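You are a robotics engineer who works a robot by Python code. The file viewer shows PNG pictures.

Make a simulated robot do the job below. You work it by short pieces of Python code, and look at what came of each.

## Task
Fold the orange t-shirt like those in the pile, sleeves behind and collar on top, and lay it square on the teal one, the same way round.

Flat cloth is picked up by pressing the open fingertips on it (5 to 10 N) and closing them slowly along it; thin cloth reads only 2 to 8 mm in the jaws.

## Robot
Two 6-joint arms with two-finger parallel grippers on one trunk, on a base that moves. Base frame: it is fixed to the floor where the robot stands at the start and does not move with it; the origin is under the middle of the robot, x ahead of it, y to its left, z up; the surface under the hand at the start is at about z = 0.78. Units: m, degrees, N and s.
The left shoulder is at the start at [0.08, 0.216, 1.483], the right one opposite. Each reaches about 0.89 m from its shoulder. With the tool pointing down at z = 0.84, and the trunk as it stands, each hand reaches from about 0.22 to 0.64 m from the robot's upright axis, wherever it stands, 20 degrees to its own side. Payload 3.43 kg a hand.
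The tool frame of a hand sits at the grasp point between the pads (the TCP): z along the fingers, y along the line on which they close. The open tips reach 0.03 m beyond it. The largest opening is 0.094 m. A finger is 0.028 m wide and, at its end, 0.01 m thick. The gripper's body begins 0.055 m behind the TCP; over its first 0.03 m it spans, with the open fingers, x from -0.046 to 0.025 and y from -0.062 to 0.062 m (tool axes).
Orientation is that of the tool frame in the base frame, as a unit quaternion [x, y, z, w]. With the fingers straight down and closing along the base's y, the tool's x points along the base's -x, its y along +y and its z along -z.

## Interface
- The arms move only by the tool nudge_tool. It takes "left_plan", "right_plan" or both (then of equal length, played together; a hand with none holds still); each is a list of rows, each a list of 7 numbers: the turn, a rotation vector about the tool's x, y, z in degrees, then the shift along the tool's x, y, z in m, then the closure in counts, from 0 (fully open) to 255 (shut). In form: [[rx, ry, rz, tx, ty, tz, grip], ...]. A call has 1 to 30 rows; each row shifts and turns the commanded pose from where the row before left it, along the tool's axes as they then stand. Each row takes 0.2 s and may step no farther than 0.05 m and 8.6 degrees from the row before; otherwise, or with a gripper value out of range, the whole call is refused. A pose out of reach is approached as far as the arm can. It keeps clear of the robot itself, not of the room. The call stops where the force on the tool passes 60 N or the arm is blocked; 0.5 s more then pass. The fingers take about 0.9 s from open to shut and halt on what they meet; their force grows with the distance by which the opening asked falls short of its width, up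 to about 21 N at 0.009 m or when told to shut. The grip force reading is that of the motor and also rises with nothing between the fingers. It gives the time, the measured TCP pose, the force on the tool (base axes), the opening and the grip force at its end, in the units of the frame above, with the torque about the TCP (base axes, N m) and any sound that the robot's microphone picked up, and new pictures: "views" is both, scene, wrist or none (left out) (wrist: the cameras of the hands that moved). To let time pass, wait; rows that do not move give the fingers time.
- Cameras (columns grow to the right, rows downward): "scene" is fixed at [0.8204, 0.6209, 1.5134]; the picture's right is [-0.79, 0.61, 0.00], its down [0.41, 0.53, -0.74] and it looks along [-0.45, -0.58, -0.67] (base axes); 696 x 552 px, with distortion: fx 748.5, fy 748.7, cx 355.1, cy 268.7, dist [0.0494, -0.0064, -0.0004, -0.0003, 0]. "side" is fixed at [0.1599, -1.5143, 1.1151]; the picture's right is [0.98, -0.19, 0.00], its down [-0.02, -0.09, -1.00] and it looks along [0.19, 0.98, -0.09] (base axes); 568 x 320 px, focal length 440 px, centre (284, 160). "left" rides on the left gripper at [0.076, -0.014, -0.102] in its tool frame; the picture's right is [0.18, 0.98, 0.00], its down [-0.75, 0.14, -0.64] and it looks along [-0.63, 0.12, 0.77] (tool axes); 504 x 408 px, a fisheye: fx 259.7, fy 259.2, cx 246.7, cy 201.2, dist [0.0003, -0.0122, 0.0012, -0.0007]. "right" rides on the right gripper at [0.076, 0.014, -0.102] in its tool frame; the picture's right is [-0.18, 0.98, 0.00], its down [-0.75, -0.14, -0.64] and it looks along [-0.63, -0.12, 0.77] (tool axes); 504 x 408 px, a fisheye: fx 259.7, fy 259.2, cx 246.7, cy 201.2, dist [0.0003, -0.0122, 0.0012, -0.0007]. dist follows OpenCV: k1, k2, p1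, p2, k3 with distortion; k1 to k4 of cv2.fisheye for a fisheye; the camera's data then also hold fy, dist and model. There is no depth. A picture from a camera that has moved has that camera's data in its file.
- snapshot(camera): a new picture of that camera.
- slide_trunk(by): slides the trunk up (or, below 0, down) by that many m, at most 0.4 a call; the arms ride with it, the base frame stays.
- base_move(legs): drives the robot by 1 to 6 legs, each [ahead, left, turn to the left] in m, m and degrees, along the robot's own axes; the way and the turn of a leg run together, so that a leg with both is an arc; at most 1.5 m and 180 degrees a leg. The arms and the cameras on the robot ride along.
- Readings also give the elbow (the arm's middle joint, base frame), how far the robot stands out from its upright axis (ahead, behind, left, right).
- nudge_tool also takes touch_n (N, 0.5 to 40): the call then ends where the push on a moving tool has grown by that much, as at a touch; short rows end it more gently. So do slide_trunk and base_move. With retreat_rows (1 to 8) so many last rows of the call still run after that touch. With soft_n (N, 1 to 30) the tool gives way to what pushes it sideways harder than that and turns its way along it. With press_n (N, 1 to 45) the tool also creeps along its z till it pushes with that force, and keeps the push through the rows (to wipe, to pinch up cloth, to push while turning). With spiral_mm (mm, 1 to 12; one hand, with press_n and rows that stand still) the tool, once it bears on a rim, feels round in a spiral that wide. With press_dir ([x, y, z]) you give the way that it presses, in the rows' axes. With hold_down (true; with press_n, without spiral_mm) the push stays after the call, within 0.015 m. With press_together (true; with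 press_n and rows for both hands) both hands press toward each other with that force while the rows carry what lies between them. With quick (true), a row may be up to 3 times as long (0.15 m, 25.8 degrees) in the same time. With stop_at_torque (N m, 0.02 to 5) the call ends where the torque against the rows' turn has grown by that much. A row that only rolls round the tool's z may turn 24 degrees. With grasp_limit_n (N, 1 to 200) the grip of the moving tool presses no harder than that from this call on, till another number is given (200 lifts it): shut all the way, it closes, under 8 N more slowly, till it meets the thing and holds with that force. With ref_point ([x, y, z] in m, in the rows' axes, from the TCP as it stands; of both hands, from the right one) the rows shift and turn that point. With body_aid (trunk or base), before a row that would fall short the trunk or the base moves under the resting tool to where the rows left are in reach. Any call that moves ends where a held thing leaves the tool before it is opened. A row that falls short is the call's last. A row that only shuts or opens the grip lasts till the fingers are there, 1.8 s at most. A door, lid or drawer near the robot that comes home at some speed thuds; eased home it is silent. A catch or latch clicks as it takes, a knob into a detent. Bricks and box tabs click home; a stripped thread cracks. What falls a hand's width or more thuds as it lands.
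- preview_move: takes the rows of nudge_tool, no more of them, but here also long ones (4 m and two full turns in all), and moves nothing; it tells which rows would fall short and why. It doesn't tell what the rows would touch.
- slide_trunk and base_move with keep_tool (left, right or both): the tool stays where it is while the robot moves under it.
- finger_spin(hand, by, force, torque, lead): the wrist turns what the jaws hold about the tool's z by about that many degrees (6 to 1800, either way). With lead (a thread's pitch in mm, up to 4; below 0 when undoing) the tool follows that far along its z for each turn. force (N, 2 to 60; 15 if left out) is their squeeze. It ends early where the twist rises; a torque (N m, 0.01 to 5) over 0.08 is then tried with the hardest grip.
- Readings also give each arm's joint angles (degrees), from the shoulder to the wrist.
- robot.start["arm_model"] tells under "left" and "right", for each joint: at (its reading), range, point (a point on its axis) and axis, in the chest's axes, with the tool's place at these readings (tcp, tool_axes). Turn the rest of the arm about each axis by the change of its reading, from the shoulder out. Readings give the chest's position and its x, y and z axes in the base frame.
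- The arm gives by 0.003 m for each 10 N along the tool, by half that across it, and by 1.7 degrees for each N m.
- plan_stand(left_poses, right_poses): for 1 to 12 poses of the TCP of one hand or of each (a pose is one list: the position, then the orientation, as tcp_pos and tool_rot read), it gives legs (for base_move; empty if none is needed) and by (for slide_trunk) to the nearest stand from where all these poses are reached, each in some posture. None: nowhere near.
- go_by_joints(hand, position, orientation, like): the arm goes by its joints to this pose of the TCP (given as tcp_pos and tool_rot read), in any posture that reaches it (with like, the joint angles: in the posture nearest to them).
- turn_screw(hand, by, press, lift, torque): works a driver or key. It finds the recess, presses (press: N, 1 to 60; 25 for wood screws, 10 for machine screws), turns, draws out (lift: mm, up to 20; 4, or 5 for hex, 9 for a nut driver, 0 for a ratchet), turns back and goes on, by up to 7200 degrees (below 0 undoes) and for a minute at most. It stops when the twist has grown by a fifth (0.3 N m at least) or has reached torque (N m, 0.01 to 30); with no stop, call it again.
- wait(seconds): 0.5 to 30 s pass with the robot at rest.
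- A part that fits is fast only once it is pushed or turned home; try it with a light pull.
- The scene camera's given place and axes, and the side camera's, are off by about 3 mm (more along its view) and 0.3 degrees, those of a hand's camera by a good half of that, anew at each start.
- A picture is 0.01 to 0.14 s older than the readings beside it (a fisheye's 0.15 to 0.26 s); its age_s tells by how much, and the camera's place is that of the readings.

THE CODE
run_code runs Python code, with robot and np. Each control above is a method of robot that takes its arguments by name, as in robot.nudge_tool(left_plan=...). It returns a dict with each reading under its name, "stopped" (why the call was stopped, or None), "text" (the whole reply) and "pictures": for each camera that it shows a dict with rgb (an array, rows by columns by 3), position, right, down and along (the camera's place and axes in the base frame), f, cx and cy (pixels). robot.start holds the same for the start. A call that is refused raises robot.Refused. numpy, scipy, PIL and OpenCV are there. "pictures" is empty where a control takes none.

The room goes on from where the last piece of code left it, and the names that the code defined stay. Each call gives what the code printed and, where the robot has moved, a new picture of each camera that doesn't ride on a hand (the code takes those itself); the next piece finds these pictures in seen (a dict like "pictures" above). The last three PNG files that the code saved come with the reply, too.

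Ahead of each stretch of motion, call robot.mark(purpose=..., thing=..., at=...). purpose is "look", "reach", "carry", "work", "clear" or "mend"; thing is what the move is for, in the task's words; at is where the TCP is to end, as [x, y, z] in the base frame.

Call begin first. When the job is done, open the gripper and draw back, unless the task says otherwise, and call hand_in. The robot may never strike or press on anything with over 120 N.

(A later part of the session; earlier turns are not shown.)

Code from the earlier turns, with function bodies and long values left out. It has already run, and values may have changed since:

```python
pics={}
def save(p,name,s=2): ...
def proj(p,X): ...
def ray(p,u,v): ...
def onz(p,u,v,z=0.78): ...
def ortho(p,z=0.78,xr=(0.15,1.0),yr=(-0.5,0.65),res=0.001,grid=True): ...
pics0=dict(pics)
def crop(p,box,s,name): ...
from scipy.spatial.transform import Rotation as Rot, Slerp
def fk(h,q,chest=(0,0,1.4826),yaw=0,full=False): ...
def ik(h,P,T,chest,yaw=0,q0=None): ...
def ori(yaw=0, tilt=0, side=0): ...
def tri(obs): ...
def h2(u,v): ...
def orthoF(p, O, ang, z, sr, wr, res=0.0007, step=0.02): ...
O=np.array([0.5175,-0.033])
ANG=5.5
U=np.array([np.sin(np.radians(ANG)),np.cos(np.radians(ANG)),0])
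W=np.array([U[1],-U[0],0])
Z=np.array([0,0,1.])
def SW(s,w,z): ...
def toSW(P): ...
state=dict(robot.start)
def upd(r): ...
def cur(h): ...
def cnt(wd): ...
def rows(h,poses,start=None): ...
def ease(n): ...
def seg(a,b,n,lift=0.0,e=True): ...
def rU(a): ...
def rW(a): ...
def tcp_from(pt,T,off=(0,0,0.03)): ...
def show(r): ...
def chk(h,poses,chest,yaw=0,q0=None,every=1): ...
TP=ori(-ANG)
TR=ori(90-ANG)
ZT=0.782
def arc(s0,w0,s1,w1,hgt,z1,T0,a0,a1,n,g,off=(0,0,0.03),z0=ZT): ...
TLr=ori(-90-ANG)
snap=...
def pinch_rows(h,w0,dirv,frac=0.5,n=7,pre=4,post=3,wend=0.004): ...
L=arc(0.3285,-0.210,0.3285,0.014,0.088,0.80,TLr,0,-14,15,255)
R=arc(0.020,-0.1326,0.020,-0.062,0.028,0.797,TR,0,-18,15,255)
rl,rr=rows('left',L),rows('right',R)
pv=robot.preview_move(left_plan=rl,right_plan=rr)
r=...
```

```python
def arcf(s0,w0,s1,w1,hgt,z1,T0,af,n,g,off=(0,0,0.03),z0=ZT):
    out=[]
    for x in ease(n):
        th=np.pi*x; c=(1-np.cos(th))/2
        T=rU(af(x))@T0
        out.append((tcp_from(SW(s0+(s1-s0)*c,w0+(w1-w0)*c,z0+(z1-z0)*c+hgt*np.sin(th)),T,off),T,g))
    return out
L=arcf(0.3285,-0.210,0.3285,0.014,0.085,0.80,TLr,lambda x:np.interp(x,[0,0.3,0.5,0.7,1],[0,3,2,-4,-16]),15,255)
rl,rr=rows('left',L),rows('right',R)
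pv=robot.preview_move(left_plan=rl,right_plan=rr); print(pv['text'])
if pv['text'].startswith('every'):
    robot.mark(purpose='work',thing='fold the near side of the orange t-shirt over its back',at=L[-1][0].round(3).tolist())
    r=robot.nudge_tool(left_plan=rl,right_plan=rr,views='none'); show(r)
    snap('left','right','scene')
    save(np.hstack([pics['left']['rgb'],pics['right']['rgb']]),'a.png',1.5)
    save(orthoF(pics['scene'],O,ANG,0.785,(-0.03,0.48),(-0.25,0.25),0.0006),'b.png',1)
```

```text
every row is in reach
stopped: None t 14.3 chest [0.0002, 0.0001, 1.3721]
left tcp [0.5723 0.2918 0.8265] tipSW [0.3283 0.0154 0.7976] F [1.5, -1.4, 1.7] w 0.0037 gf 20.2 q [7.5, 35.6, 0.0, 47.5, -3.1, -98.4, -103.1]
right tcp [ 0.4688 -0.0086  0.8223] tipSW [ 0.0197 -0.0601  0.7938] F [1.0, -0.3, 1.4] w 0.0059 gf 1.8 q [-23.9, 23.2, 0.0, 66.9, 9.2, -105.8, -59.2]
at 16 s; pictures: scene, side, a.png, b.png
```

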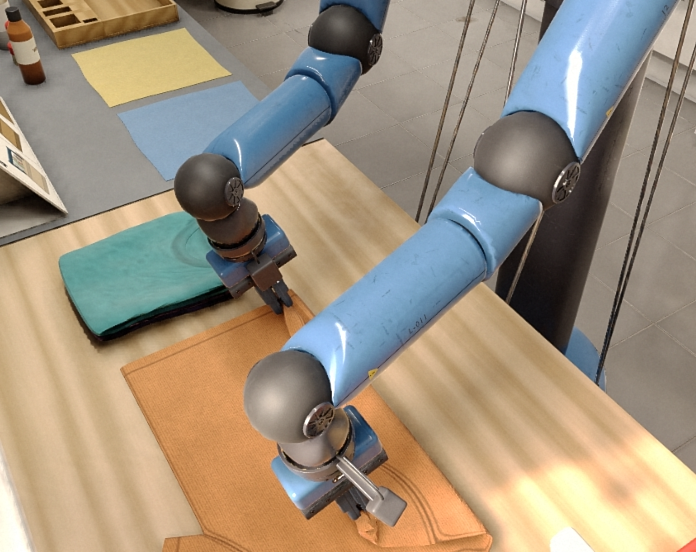

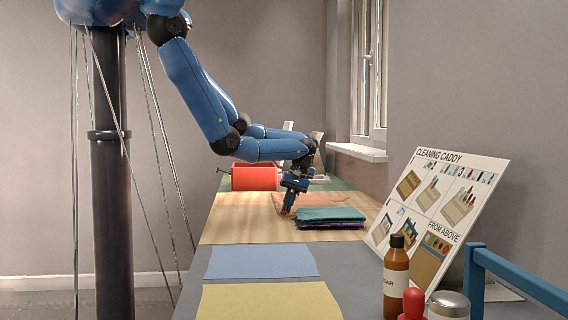

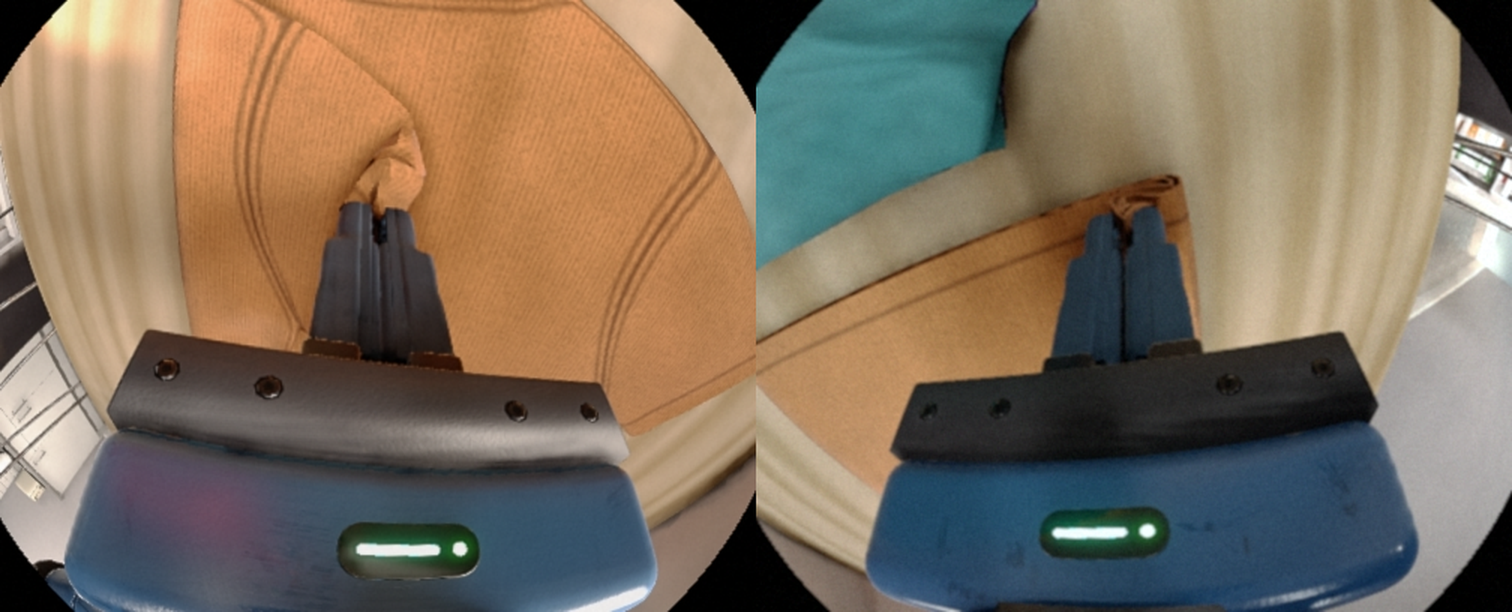

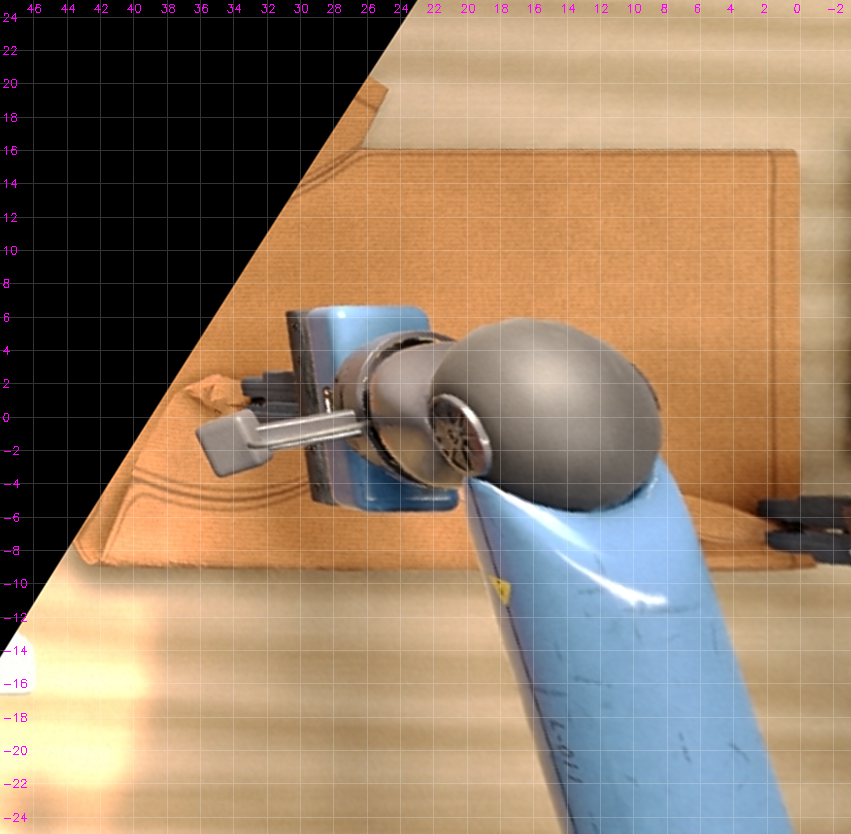

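```python
def release(h,dirv,wd=0.034,steps=((0,0),(0.008,0),(0.016,0),(0.028,0),(0.040,0.002),(0.052,0.012),(0.062,0.03),(0.068,0.045))):
    P,T=cur(h); return [(P+dirv*a+Z*b,T,cnt(wd)) for a,b in steps]
L=release('left',W,0.04); R=release('right',W,0.034)
L=[(p,Rot.from_rotvec(U*np.radians(-2.0*i)).as_matrix()@t,g) if False else (p,t,g) for i,(p,t,g) in enumerate(L)]
# stand the hands upright again as they leave
def upright(seq,T0,a0,first=3):
    out=[];n=len(seq)
    for i,(p,t,g) in enumerate(seq):
        tip=p+0.03*t[:,2]; a=a0*(1-np.clip((i-first+1)/(n-first),0,1)); T=rU(a)@T0
        out.append((tip-0.03*T[:,2],T,g))
    return out
L=upright(L,TLr,-16); R=upright(R,TR,-18)
rl,rr=rows('left',L),rows('right',R)
pv=robot.preview_move(left_plan=rl,right_plan=rr); print(pv['text'])
if pv['text'].startswith('every'):
    robot.mark(purpose='clear',thing='near flap of the orange t-shirt',at=L[-1][0].round(3).tolist())
    r=robot.nudge_tool(left_plan=rl,right_plan=rr,views='none'); show(r)
    snap('left','right','scene')
    save(np.hstack([pics['left']['rgb'],pics['right']['rgb']]),'a.png',1.5)
    save(orthoF(pics['scene'],O,ANG,0.785,(-0.03,0.48),(-0.25,0.25),0.0006),'b.png',1)
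```

```text
every row is in reach
stopped: None t 18.7 chest [-0.0002, -0.0, 1.3721]
left tcp [0.6319 0.2856 0.8727] tipSW [0.3282 0.0831 0.8427] F [-0.5, -2.1, -2.2] w 0.0396 gf 0.0 q [7.1, 35.1, 0.0, 58.2, -0.3, -93.6, -102.5]
right tcp [ 0.5265 -0.0146  0.8692] tipSW [0.0193 0.0071 0.8392] F [0.2, -0.5, -1.5] w 0.0339 gf 0.1 q [-24.1, 22.2, 0.0, 78.7, 0.3, -100.9, -60.3]
at 19 s; pictures: scene, side, a.png, b.png
```

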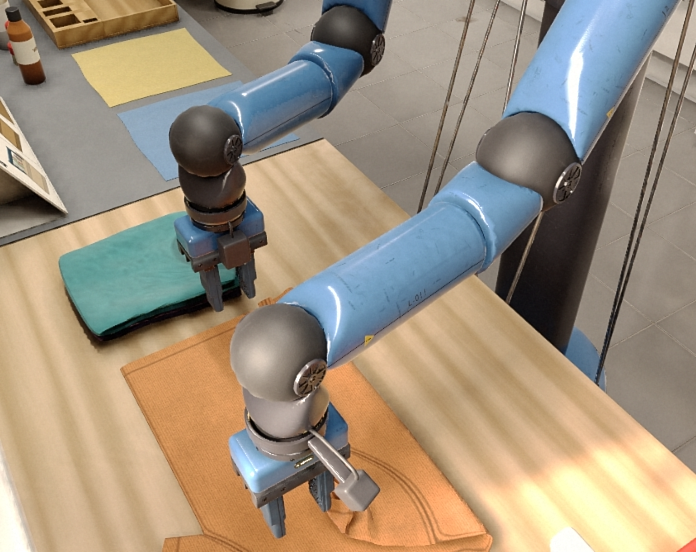

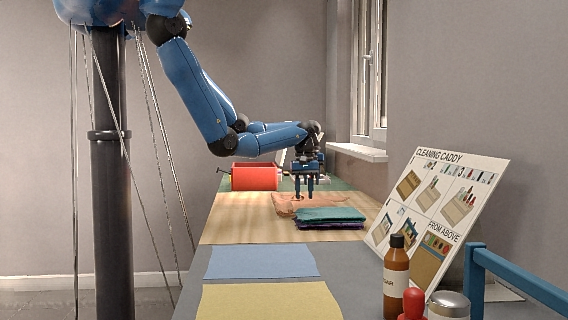

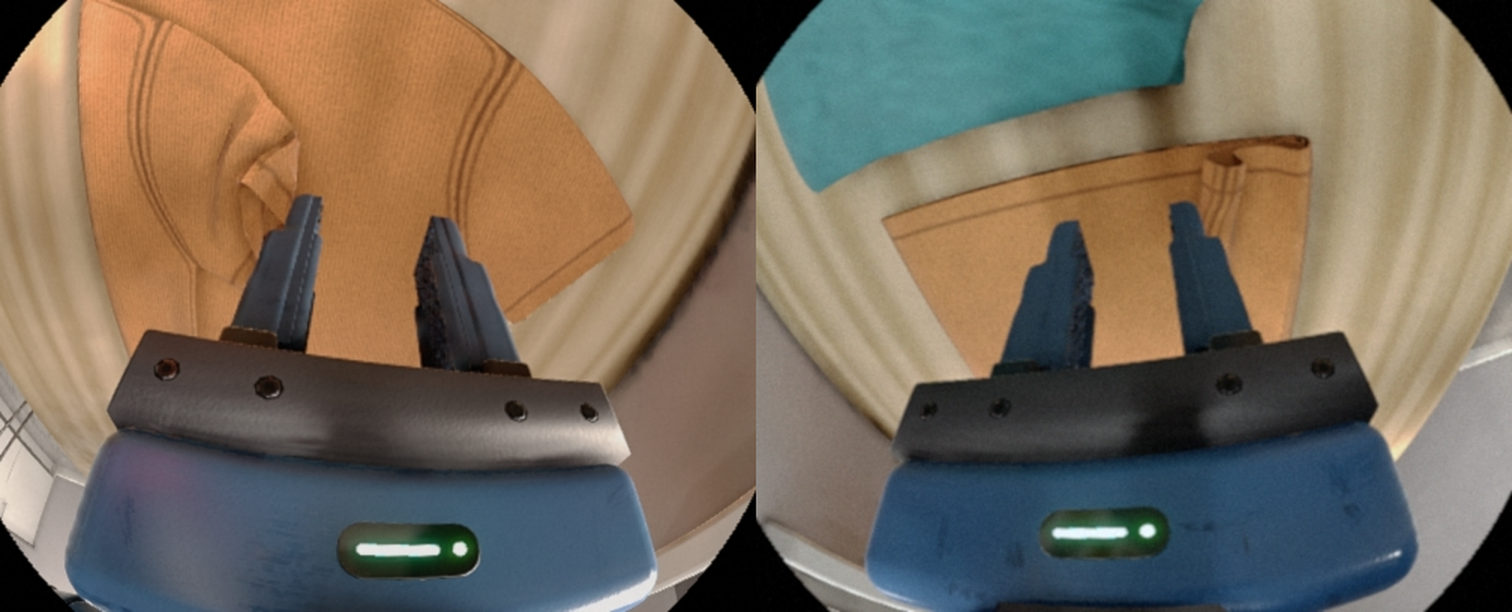

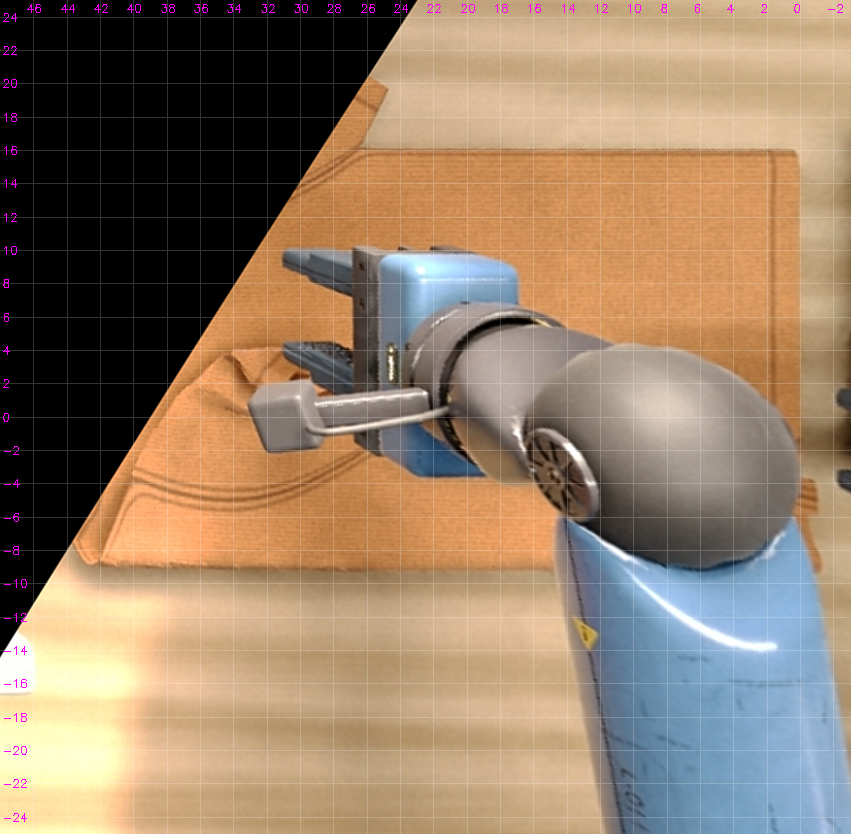

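```python
crop(pics['left'],(40,0,260,240),4,'a.png');crop(pics['right'],(230,60,400,220),6,'b.png')
save(np.hstack([orthoF(pics['left'],O,ANG,0.784,(0.2,0.48),(-0.12,0.28),0.0005,0.01),orthoF(pics['right'],O,ANG,0.784,(-0.06,0.2),(-0.12,0.28),0.0005,0.01)]),'c.png',1)
```

```text
at 19 s; pictures: a.png, b.png, c.png
```

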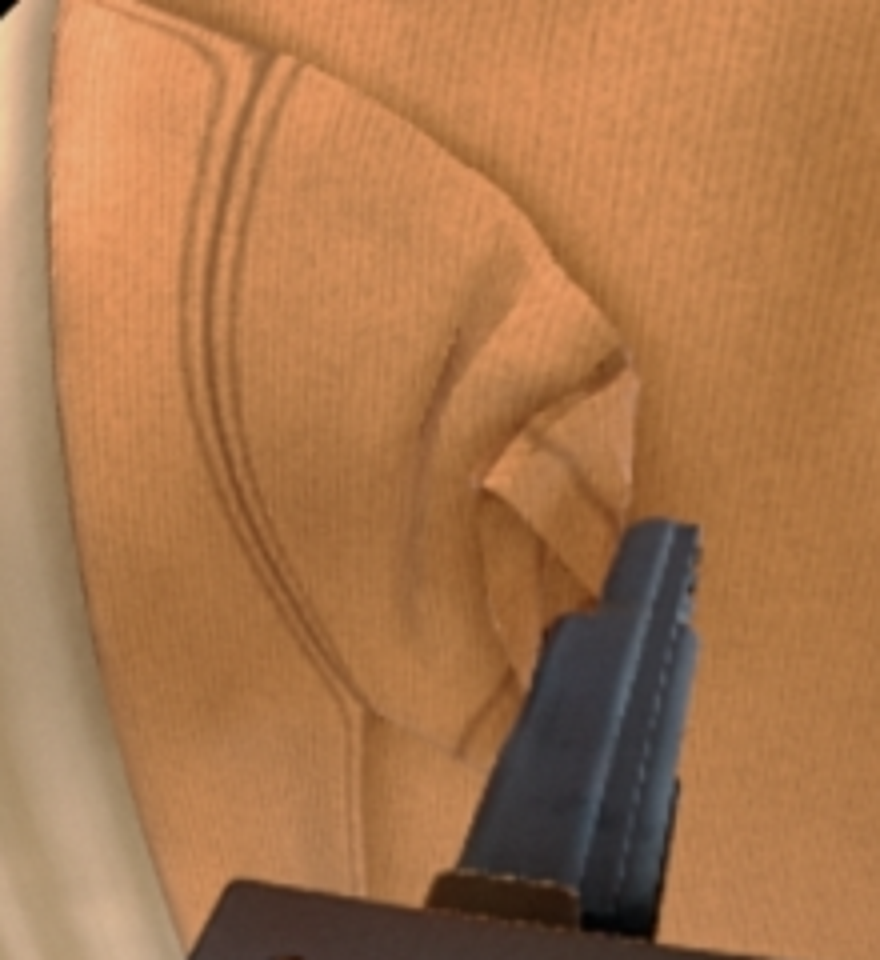

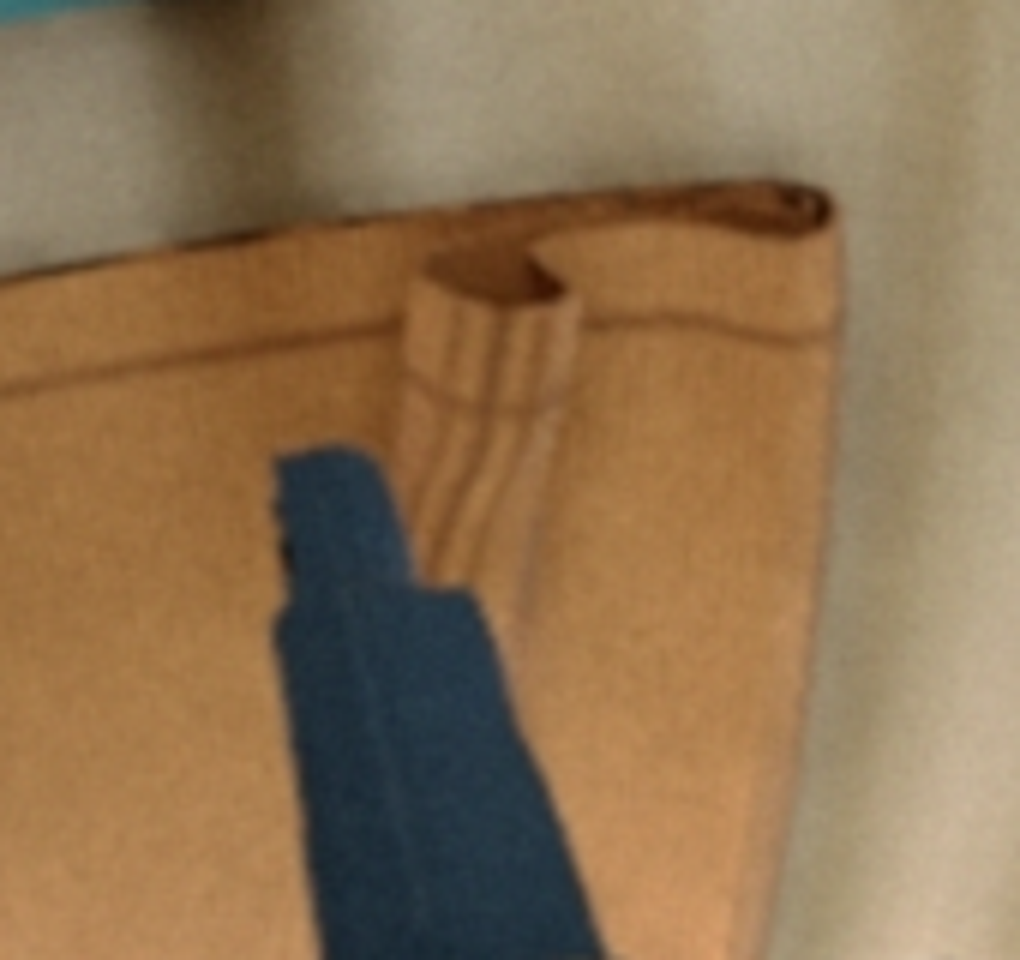

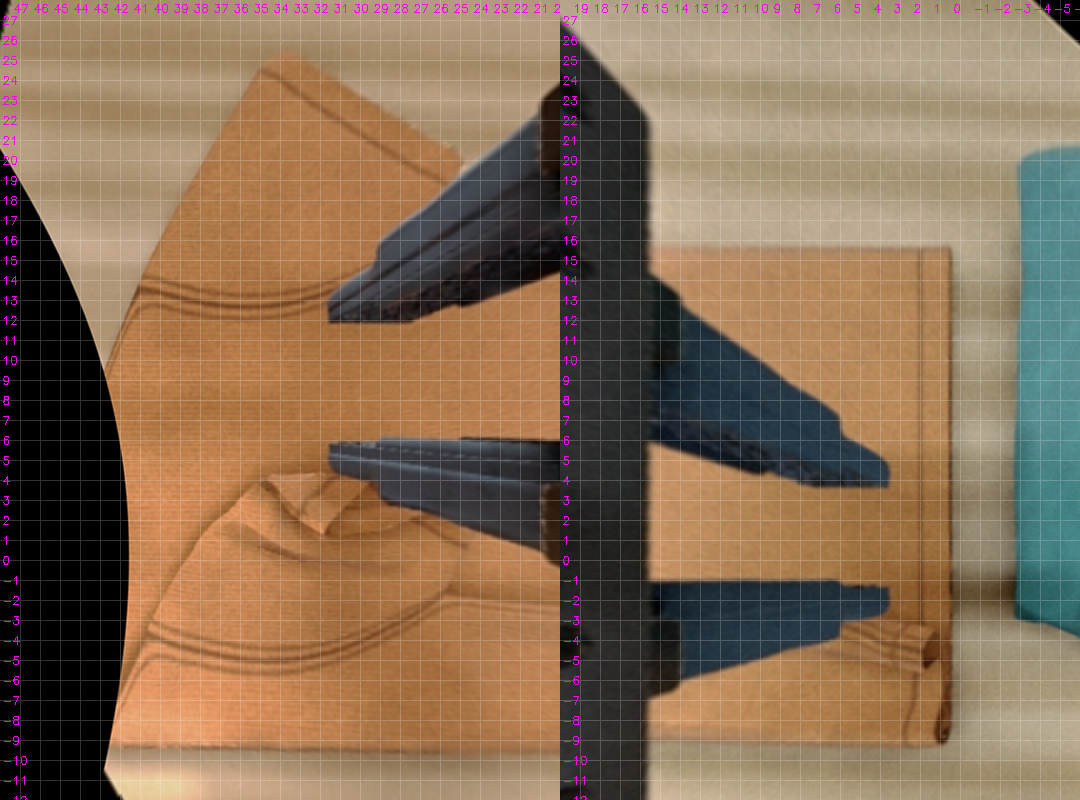

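```python
def line_from_planes(pa,a1,a2,pb,b1,b2):
    na=np.cross(ray(pa,*a1),ray(pa,*a2));nb=np.cross(ray(pb,*b1),ray(pb,*b2))
    d=np.cross(na,nb);d/=np.linalg.norm(d)
    def at(axis,val):
        e=np.eye(3)[axis];return np.linalg.solve(np.array([na,nb,e]),[na@pa['position'],nb@pb['position'],val])
    return at
at=line_from_planes(pics0['scene'],(0,442),(35,551),pics0['side'],(373,156),(326,142))
print('sill',at(1,0.0),at(1,0.28))
TL2=rU(22)@TP
CO=(0.011,0,0.03)
preL=(tcp_from(SW(0.322,0.219,0.797),TL2,CO),TL2,cnt(0.036))
preR=(tcp_from(SW(0.020,0.137,0.797),TR),TR,cnt(0.032))
cz=1.25
L=arcf(0.322,0.209,0.322,-0.022,0.09,0.803,TP,lambda x:22+28*x,15,255,CO)
R=arcf(0.020,0.1245,0.020,0.056,0.027,0.797,TR,lambda x:42*x,15,255)
chk('left',[preL]+L,(0,0,cz),every=3);chk('right',[preR]+R,(0,0,cz),every=3)
dz=1.3721-cz
L=seg((*cur('left'),cnt(0.04)),(preL[0]+dz*Z,preL[1],preL[2]),15);R=seg((*cur('right'),cnt(0.034)),(preR[0]+dz*Z,preR[1],preR[2]),15)
rl,rr=rows('left',L),rows('right',R)
print(np.linalg.norm(np.array(rl)[:,:3],axis=1).max())
print(robot.preview_move(left_plan=rl,right_plan=rr)['text'])
```

```text
sill [0.81214362 0.         0.97823299] [0.84106798 0.28       0.98002611]
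left 0 [5.0, 48.0, 0.0, 46.0, 4.0, -73.0, -11.0] err 0.0 elbow [0.37 0.24 1.03]
left 3 [6.0, 39.0, 0.0, 66.0, 5.0, -79.0, -12.0] err 0.0 elbow [0.34 0.24 0.99]
left 6 [8.0, 28.0, 0.0, 92.0, 7.0, -89.0, -12.0] err 0.0 elbow [0.28 0.24 0.95]
left 9 [12.0, 12.0, 0.0, 116.0, 11.0, -89.0, -14.0] err 0.0 elbow [0.19 0.24 0.9 ]
left 12 [16.0, -3.0, 0.0, 123.0, 16.0, -77.0, -19.0] err 0.0 elbow [0.1  0.22 0.89]
left 15 [18.0, -9.0, 0.0, 120.0, 20.0, -64.0, -25.0] err 0.0 elbow [0.06 0.21 0.89]
right 0 [-18.0, 46.0, 0.0, 52.0, -0.0, -98.0, -66.0] err 0.0 elbow [ 0.35 -0.13  1.03]
right 3 [-20.0, 38.0, 0.0, 66.0, -3.0, -99.0, -65.0] err 0.0 elbow [ 0.32 -0.13  0.99]
right 6 [-23.0, 30.0, 0.0, 82.0, -7.0, -98.0, -64.0] err 0.0 elbow [ 0.27 -0.14  0.95]
right 9 [-26.0, 20.0, 0.0, 96.0, -14.0, -93.0, -62.0] err 0.0 elbow [ 0.22 -0.14  0.92]
right 12 [-30.0, 12.0, 0.0, 102.0, -20.0, -84.0, -58.0] err 0.0 elbow [ 0.18 -0.16  0.9 ]
right 15 [-32.0, 8.0, 0.0, 102.0, -25.0, -76.0, -54.0] err 0.0 elbow [ 0.16 -0.17  0.9 ]
7.886902215888248
every row is in reach
at 19 s; pictures: scene, side
```

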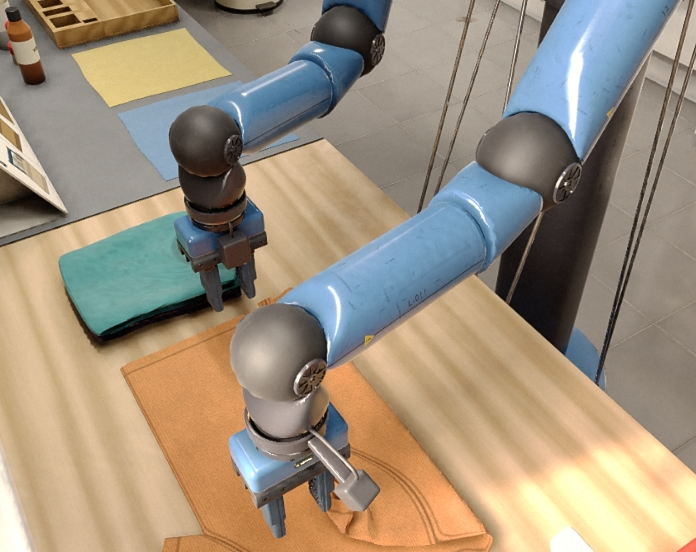

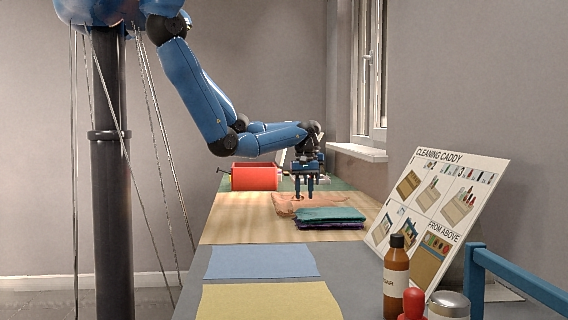

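```python
cz=1.26; dz=1.3721-cz
L=seg((*cur('left'),cnt(0.04)),(preL[0]+dz*Z,preL[1],preL[2]),15);R=seg((*cur('right'),cnt(0.034)),(preR[0]+dz*Z,preR[1],cnt(0.031)),15)
R=[(p,t,cnt(0.031)) for p,t,g in R]; L=[(p,t,cnt(0.036)) for p,t,g in L]
rl,rr=rows('left',L),rows('right',R)
pv=robot.preview_move(left_plan=rl,right_plan=rr);print(pv['text'])
if pv['text'].startswith('every'):
    robot.mark(purpose='reach',thing='far sleeve and hem corner of the orange t-shirt',at=preL[0].round(3).tolist())
    r=robot.nudge_tool(left_plan=rl,right_plan=rr,views='none'); show(r)
    if r['stopped'] is None:
        show(robot.slide_trunk(by=float(preR[0][2]-state['right_tcp_pos'][2])))
    snap('left','right','scene')
    save(np.hstack([pics['left']['rgb'],pics['right']['rgb']]),'a.png',1.5)
    save(np.hstack([orthoF(pics['left'],O,ANG,0.784,(0.22,0.42),(0.1,0.3),0.0003,0.01),orthoF(pics['right'],O,ANG,0.784,(-0.06,0.14),(0.02,0.22),0.0003,0.01)[:667]]),'b.png',1)
```

```text
every row is in reach
stopped: None t 22.1 chest [0.0005, 0.0001, 1.3721]
left tcp [0.7659 0.2671 0.9408] tipSW [0.3225 0.2298 0.913 ] F [-1.2, -2.0, -1.0] w 0.0356 gf 0.1 q [5.5, 47.7, 0.0, 44.6, 4.4, -70.6, -11.8]
right tcp [ 0.6557 -0.0263  0.9389] tipSW [0.0199 0.137  0.9089] F [-0.3, 1.1, -1.3] w 0.0308 gf 0.1 q [-18.2, 45.8, 0.0, 50.4, -0.1, -96.2, -66.2]
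stopped: None t 24.0 chest [0.0001, -0.0001, 1.2608]
left tcp [0.7658 0.2662 0.8296] tipSW [0.3216 0.2297 0.8018] F [-0.1, -2.0, -0.5] w 0.0356 gf 0.0 q [5.5, 47.7, 0.0, 44.5, 4.4, -70.6, -11.9]
right tcp [ 0.6558 -0.0264  0.8274] tipSW [0.0198 0.1371 0.7974] F [1.2, 1.3, -0.9] w 0.0308 gf 0.1 q [-18.2, 45.9, 0.0, 50.2, -0.1, -96.1, -66.2]
at 24 s; pictures: scene, side, a.png, b.png
```

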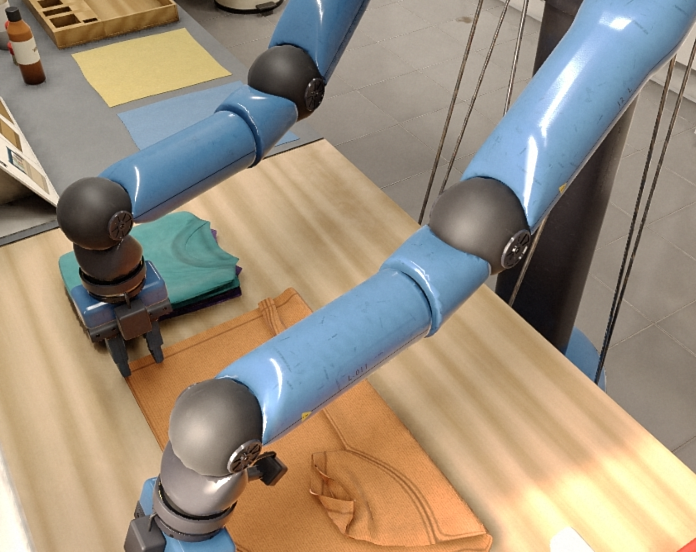

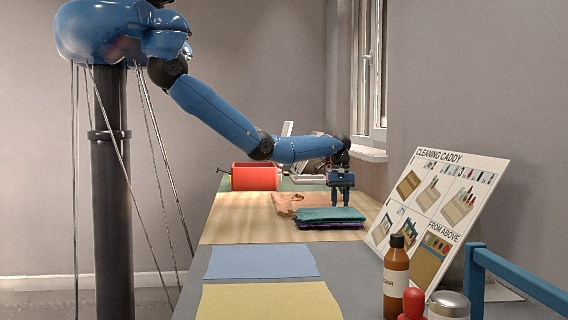

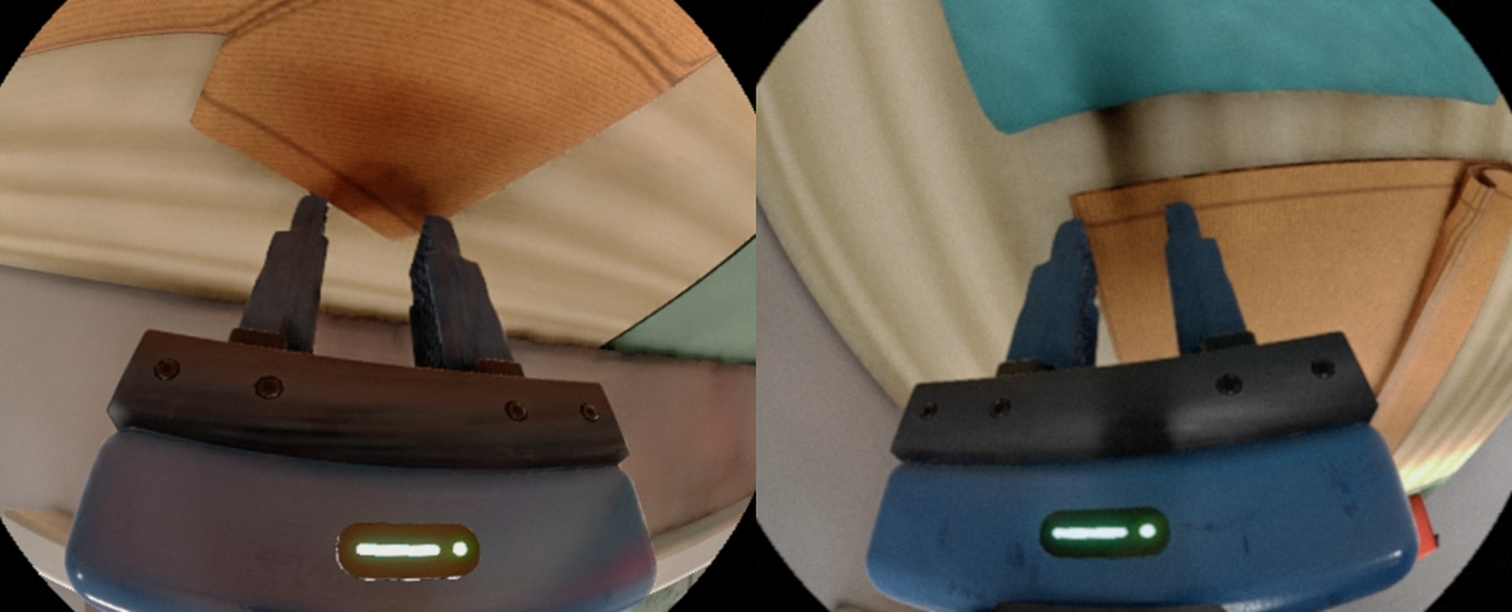

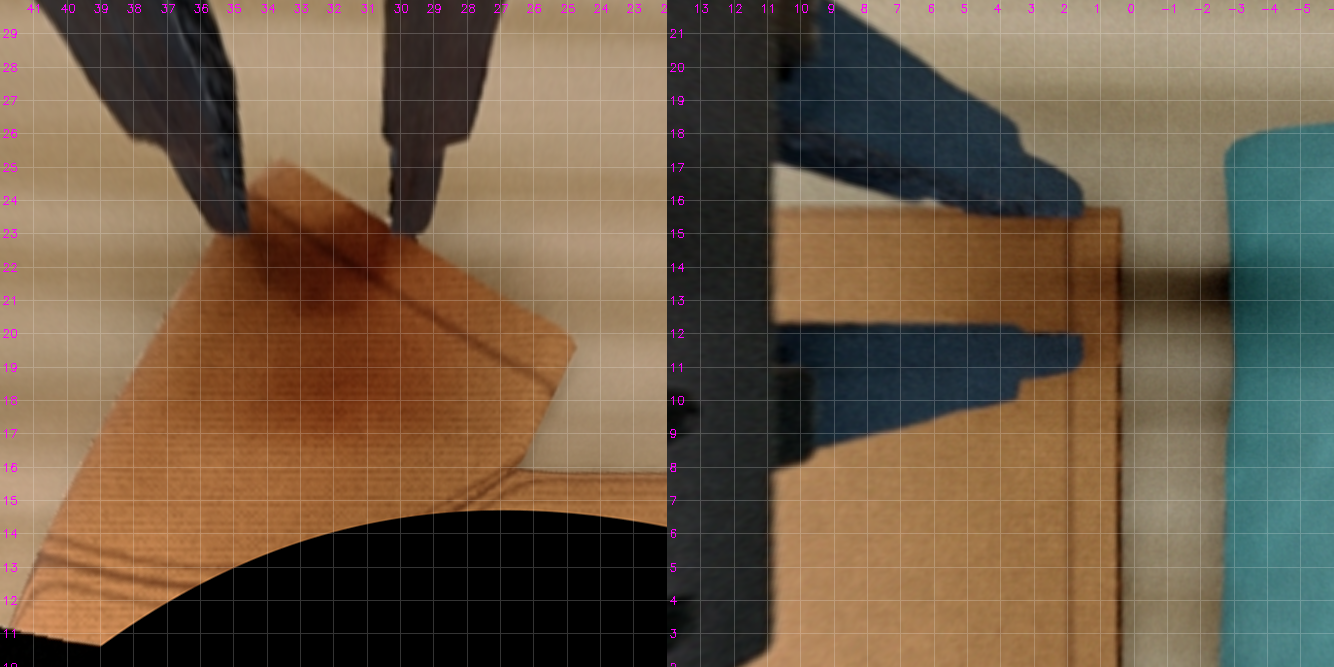

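```python
def pinch_seq(pose,w0,shift,pre=3,post=3,n=5,wlast=0.0125):
    P,T,_=pose; out=[(P,T,cnt(w0))]*pre
    ws=list(np.linspace(w0,wlast,n)[1:])+[0,0]
    fr=[(w0-w)/(w0-0.005) for w in ws[:-2]]+[1,1]
    # the fingers follow about one row later than the arm
    frd=[0.5*(a+b) for a,b in zip([0]+fr[:-1],fr)]
    for w,f in zip(ws,frd): out.append((P+shift*f,T,cnt(w)))
    return out+[out[-1]]*post
aL=(tcp_from(SW(0.323,0.217,0.7835),TL2,CO),TL2,cnt(0.036)); aR=(tcp_from(SW(0.020,0.1365,0.7835),TR),TR,cnt(0.031))
robot.mark(purpose='reach',thing='far sleeve and hem corner of the orange t-shirt',at=aL[0].round(3).tolist())
r=robot.nudge_tool(left_plan=rows('left',seg((*cur('left'),aL[2]),aL,3)),right_plan=rows('right',seg((*cur('right'),aR[2]),aR,3)),views='none'); show(r)
L=pinch_seq((*cur('left'),0),0.036,-W*0.010); R=pinch_seq((*cur('right'),0),0.031,-W*0.0135)
robot.mark(purpose='work',thing='pinch the far sleeve and hem corner of the orange t-shirt',at=L[-1][0].round(3).tolist())
r=robot.nudge_tool(left_plan=rows('left',L),right_plan=rows('right',R),press_n=7,views='none'); show(r)
snap('left','right','scene')
save(np.hstack([pics['left']['rgb'],pics['right']['rgb']]),'a.png',1.5)
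save(orthoF(pics['scene'],O,ANG,0.785,(-0.03,0.48),(-0.15,0.25),0.0006),'b.png',1)
```

```text
stopped: None t 25.1 chest [0.0002, -0.0, 1.2608]
left tcp [0.7634 0.2685 0.816 ] tipSW [0.3237 0.2271 0.7882] F [-1.7, -0.6, -0.2] w 0.0356 gf 0.0 q [5.7, 47.4, 0.0, 42.6, 4.5, -68.4, -12.3]
right tcp [ 0.6553 -0.0253  0.8133] tipSW [0.0209 0.1365 0.7833] F [1.0, 0.6, 1.5] w 0.0308 gf 0.4 q [-18.3, 46.0, 0.0, 47.6, -0.1, -93.5, -66.1]
stopped: None t 27.8 chest [-0.0015, -0.0006, 1.2608]
left tcp [0.7577 0.2685 0.8146] tipSW [0.3231 0.2218 0.7869] F [1.2, -1.6, 9.0] w 0.0042 gf 4.3 q [5.8, 45.6, 0.0, 45.5, 4.8, -68.9, -12.0]
right tcp [ 0.6419 -0.0241  0.8123] tipSW [0.0208 0.1232 0.7823] F [2.8, -0.4, 5.8] w 0.0044 gf 20.6 q [-18.9, 43.0, 0.0, 52.9, -0.3, -95.6, -65.9]
at 28 s; pictures: scene, side, a.png, b.png
```

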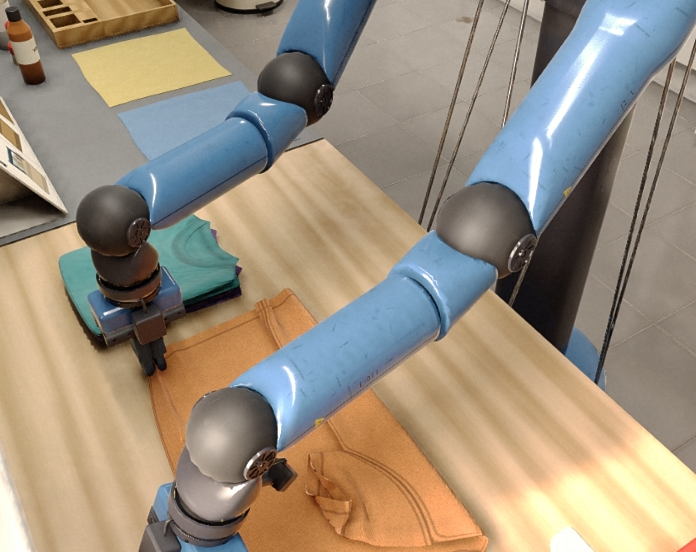

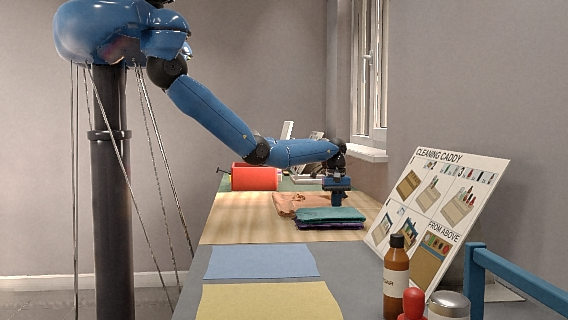

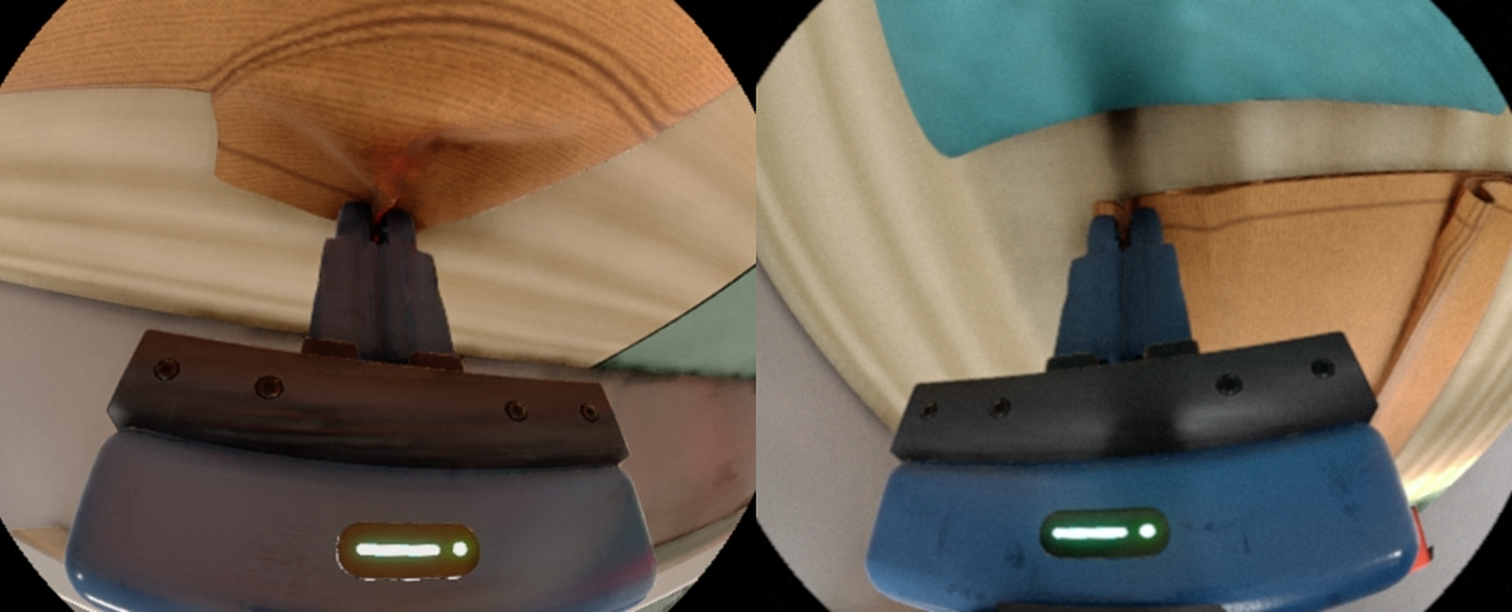

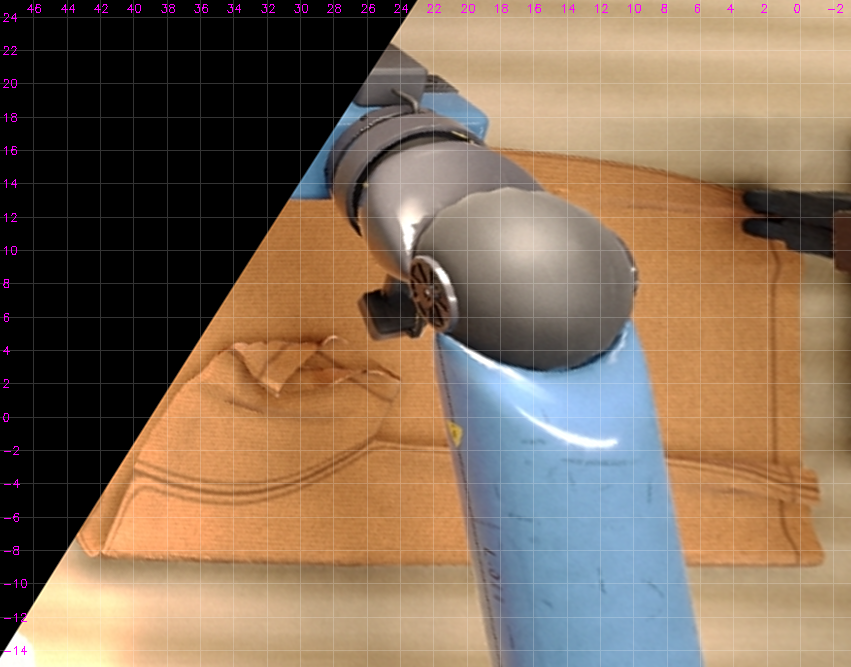

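```python
L=arcf(0.323,0.2116,0.323,-0.018,0.092,0.804,TP,lambda x:22+28*x,15,255,CO)
R=arcf(0.0208,0.123,0.0208,0.061,0.024,0.797,TR,lambda x:42*x,15,255)
rl,rr=rows('left',L),rows('right',R)
pv=robot.preview_move(left_plan=rl,right_plan=rr); print(pv['text'])
if pv['text'].startswith('every'):
    robot.mark(purpose='work',thing='fold the far side of the orange t-shirt over its back',at=L[-1][0].round(3).tolist())
    r=robot.nudge_tool(left_plan=rl,right_plan=rr,views='none'); show(r)
    snap('left','right','scene')
    save(np.hstack([pics['left']['rgb'],pics['right']['rgb']]),'a.png',1.5)
    save(orthoF(pics['scene'],O,ANG,0.786,(-0.03,0.48),(-0.15,0.25),0.0006),'b.png',1)
```

```text
every row is in reach
stopped: None t 31.2 chest [0.0001, -0.0, 1.2608]
left tcp [0.5133 0.2923 0.8273] tipSW [ 0.3234 -0.0126  0.8077] F [-1.5, -3.5, -0.5] w 0.0042 gf 4.8 q [18.2, -9.0, 0.0, 117.2, 19.9, -62.9, -25.6]
right tcp [ 0.5602 -0.0159  0.8155] tipSW [0.021  0.0607 0.793 ] F [1.0, 1.6, -1.3] w 0.0042 gf 20.7 q [-31.7, 8.8, 0.0, 98.9, -24.8, -74.1, -53.2]
at 31 s; pictures: scene, side, a.png, b.png
```

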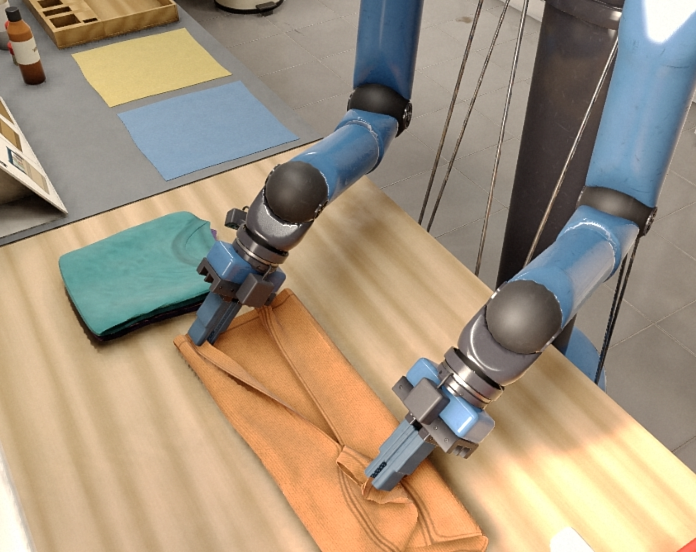

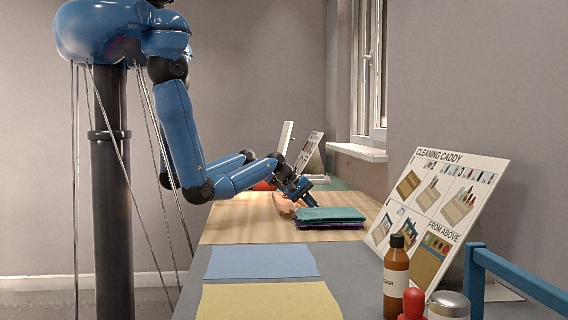

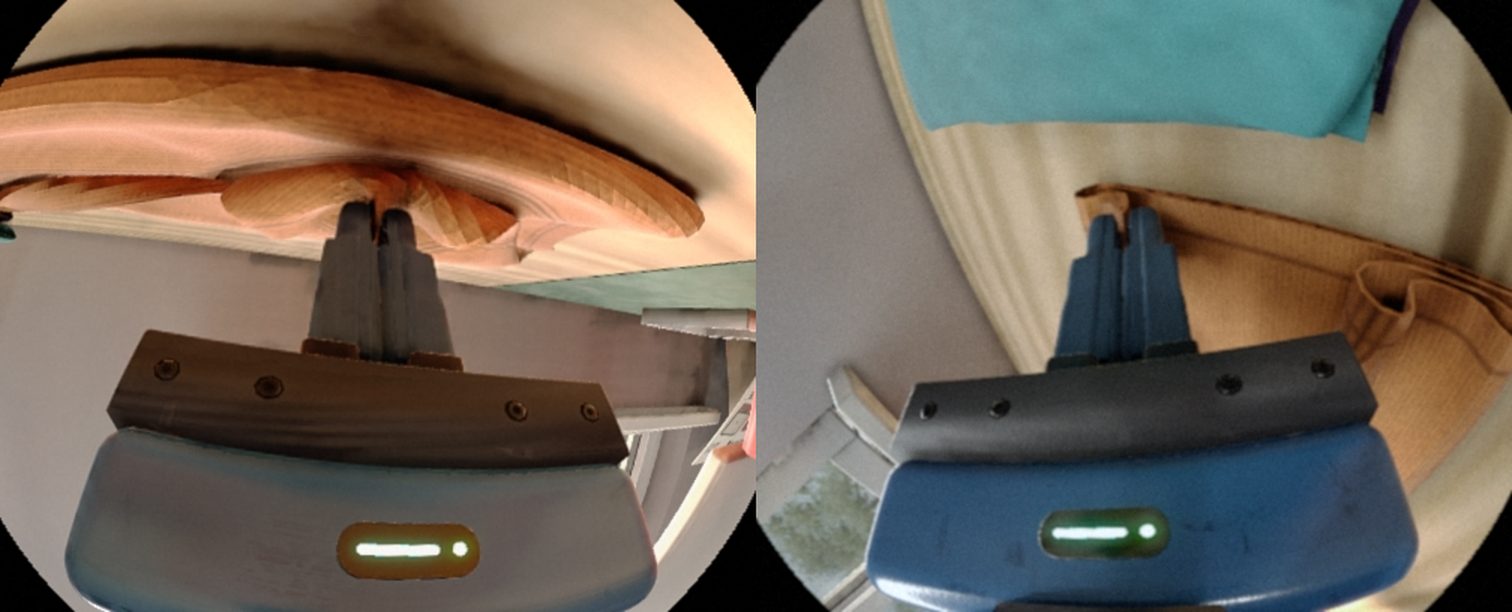

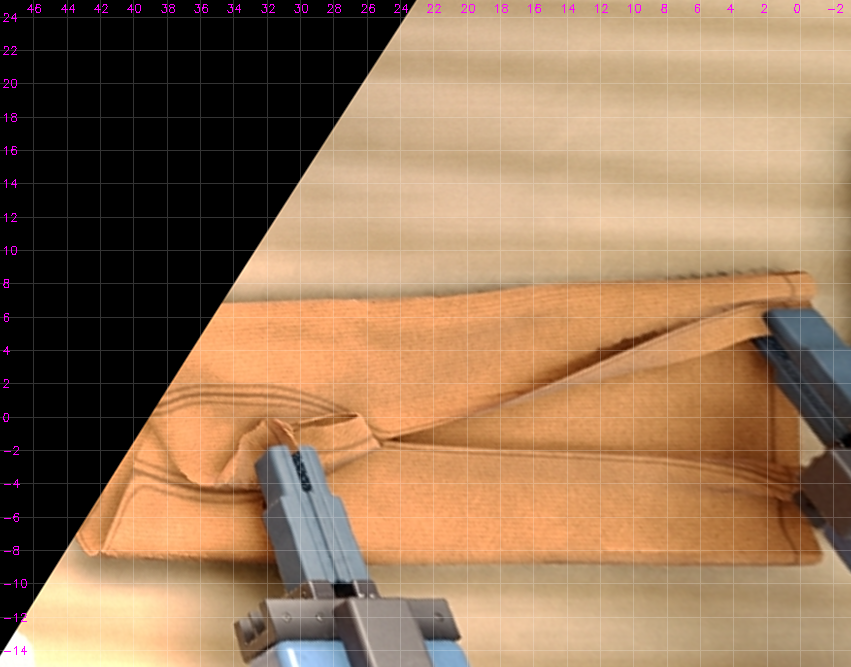

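```python
from scipy.interpolate import CubicSpline, PchipInterpolator
key=np.array([[-0.018,0.804,50],[0.005,0.838,46],[0.05,0.858,42],[0.095,0.858,39],[0.112,0.850,38],[0.095,0.852,39],[0.06,0.846,43],[0.032,0.826,47],[0.016,0.804,50]])
f=PchipInterpolator(np.arange(len(key)),key)
L=[]
for t in np.linspace(0,len(key)-1,15)[1:]:
    w,z,a=f(t);T=rU(a)@TP;L.append((tcp_from(SW(0.323,w,z),T,CO),T,255))
rl=rows('left',L)
pv=robot.preview_move(left_plan=rl); print(pv['text'])
if pv['text'].startswith('every'):
    robot.mark(purpose='mend',thing='far fold of the orange t-shirt, too far in at the sleeve',at=L[-1][0].round(3).tolist())
    r=robot.nudge_tool(left_plan=rl,views='none'); show(r)
    snap('left','right','scene')
    save(np.hstack([pics['left']['rgb'],pics['right']['rgb']]),'a.png',1.5)
    save(orthoF(pics['scene'],O,ANG,0.786,(-0.03,0.48),(-0.15,0.25),0.0006),'b.png',1)
```

```text
every row is in reach
stopped: None t 34.3 chest [-0.0001, 0.0001, 1.2608]
left tcp [0.5489 0.2886 0.8326] tipSW [0.3232 0.0234 0.8133] F [-2.0, -4.4, -0.2] w 0.0042 gf 4.5 q [15.7, -3.9, 0.0, 112.8, 18.2, -62.1, -22.6]
right tcp [ 0.56   -0.0159  0.8157] tipSW [0.021  0.0605 0.7932] F [1.2, 0.6, -1.5] w 0.0042 gf 21.1 q [-31.7, 8.8, 0.0, 98.9, -24.8, -74.1, -53.2]
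at 34 s; pictures: scene, side, a.png, b.png
```

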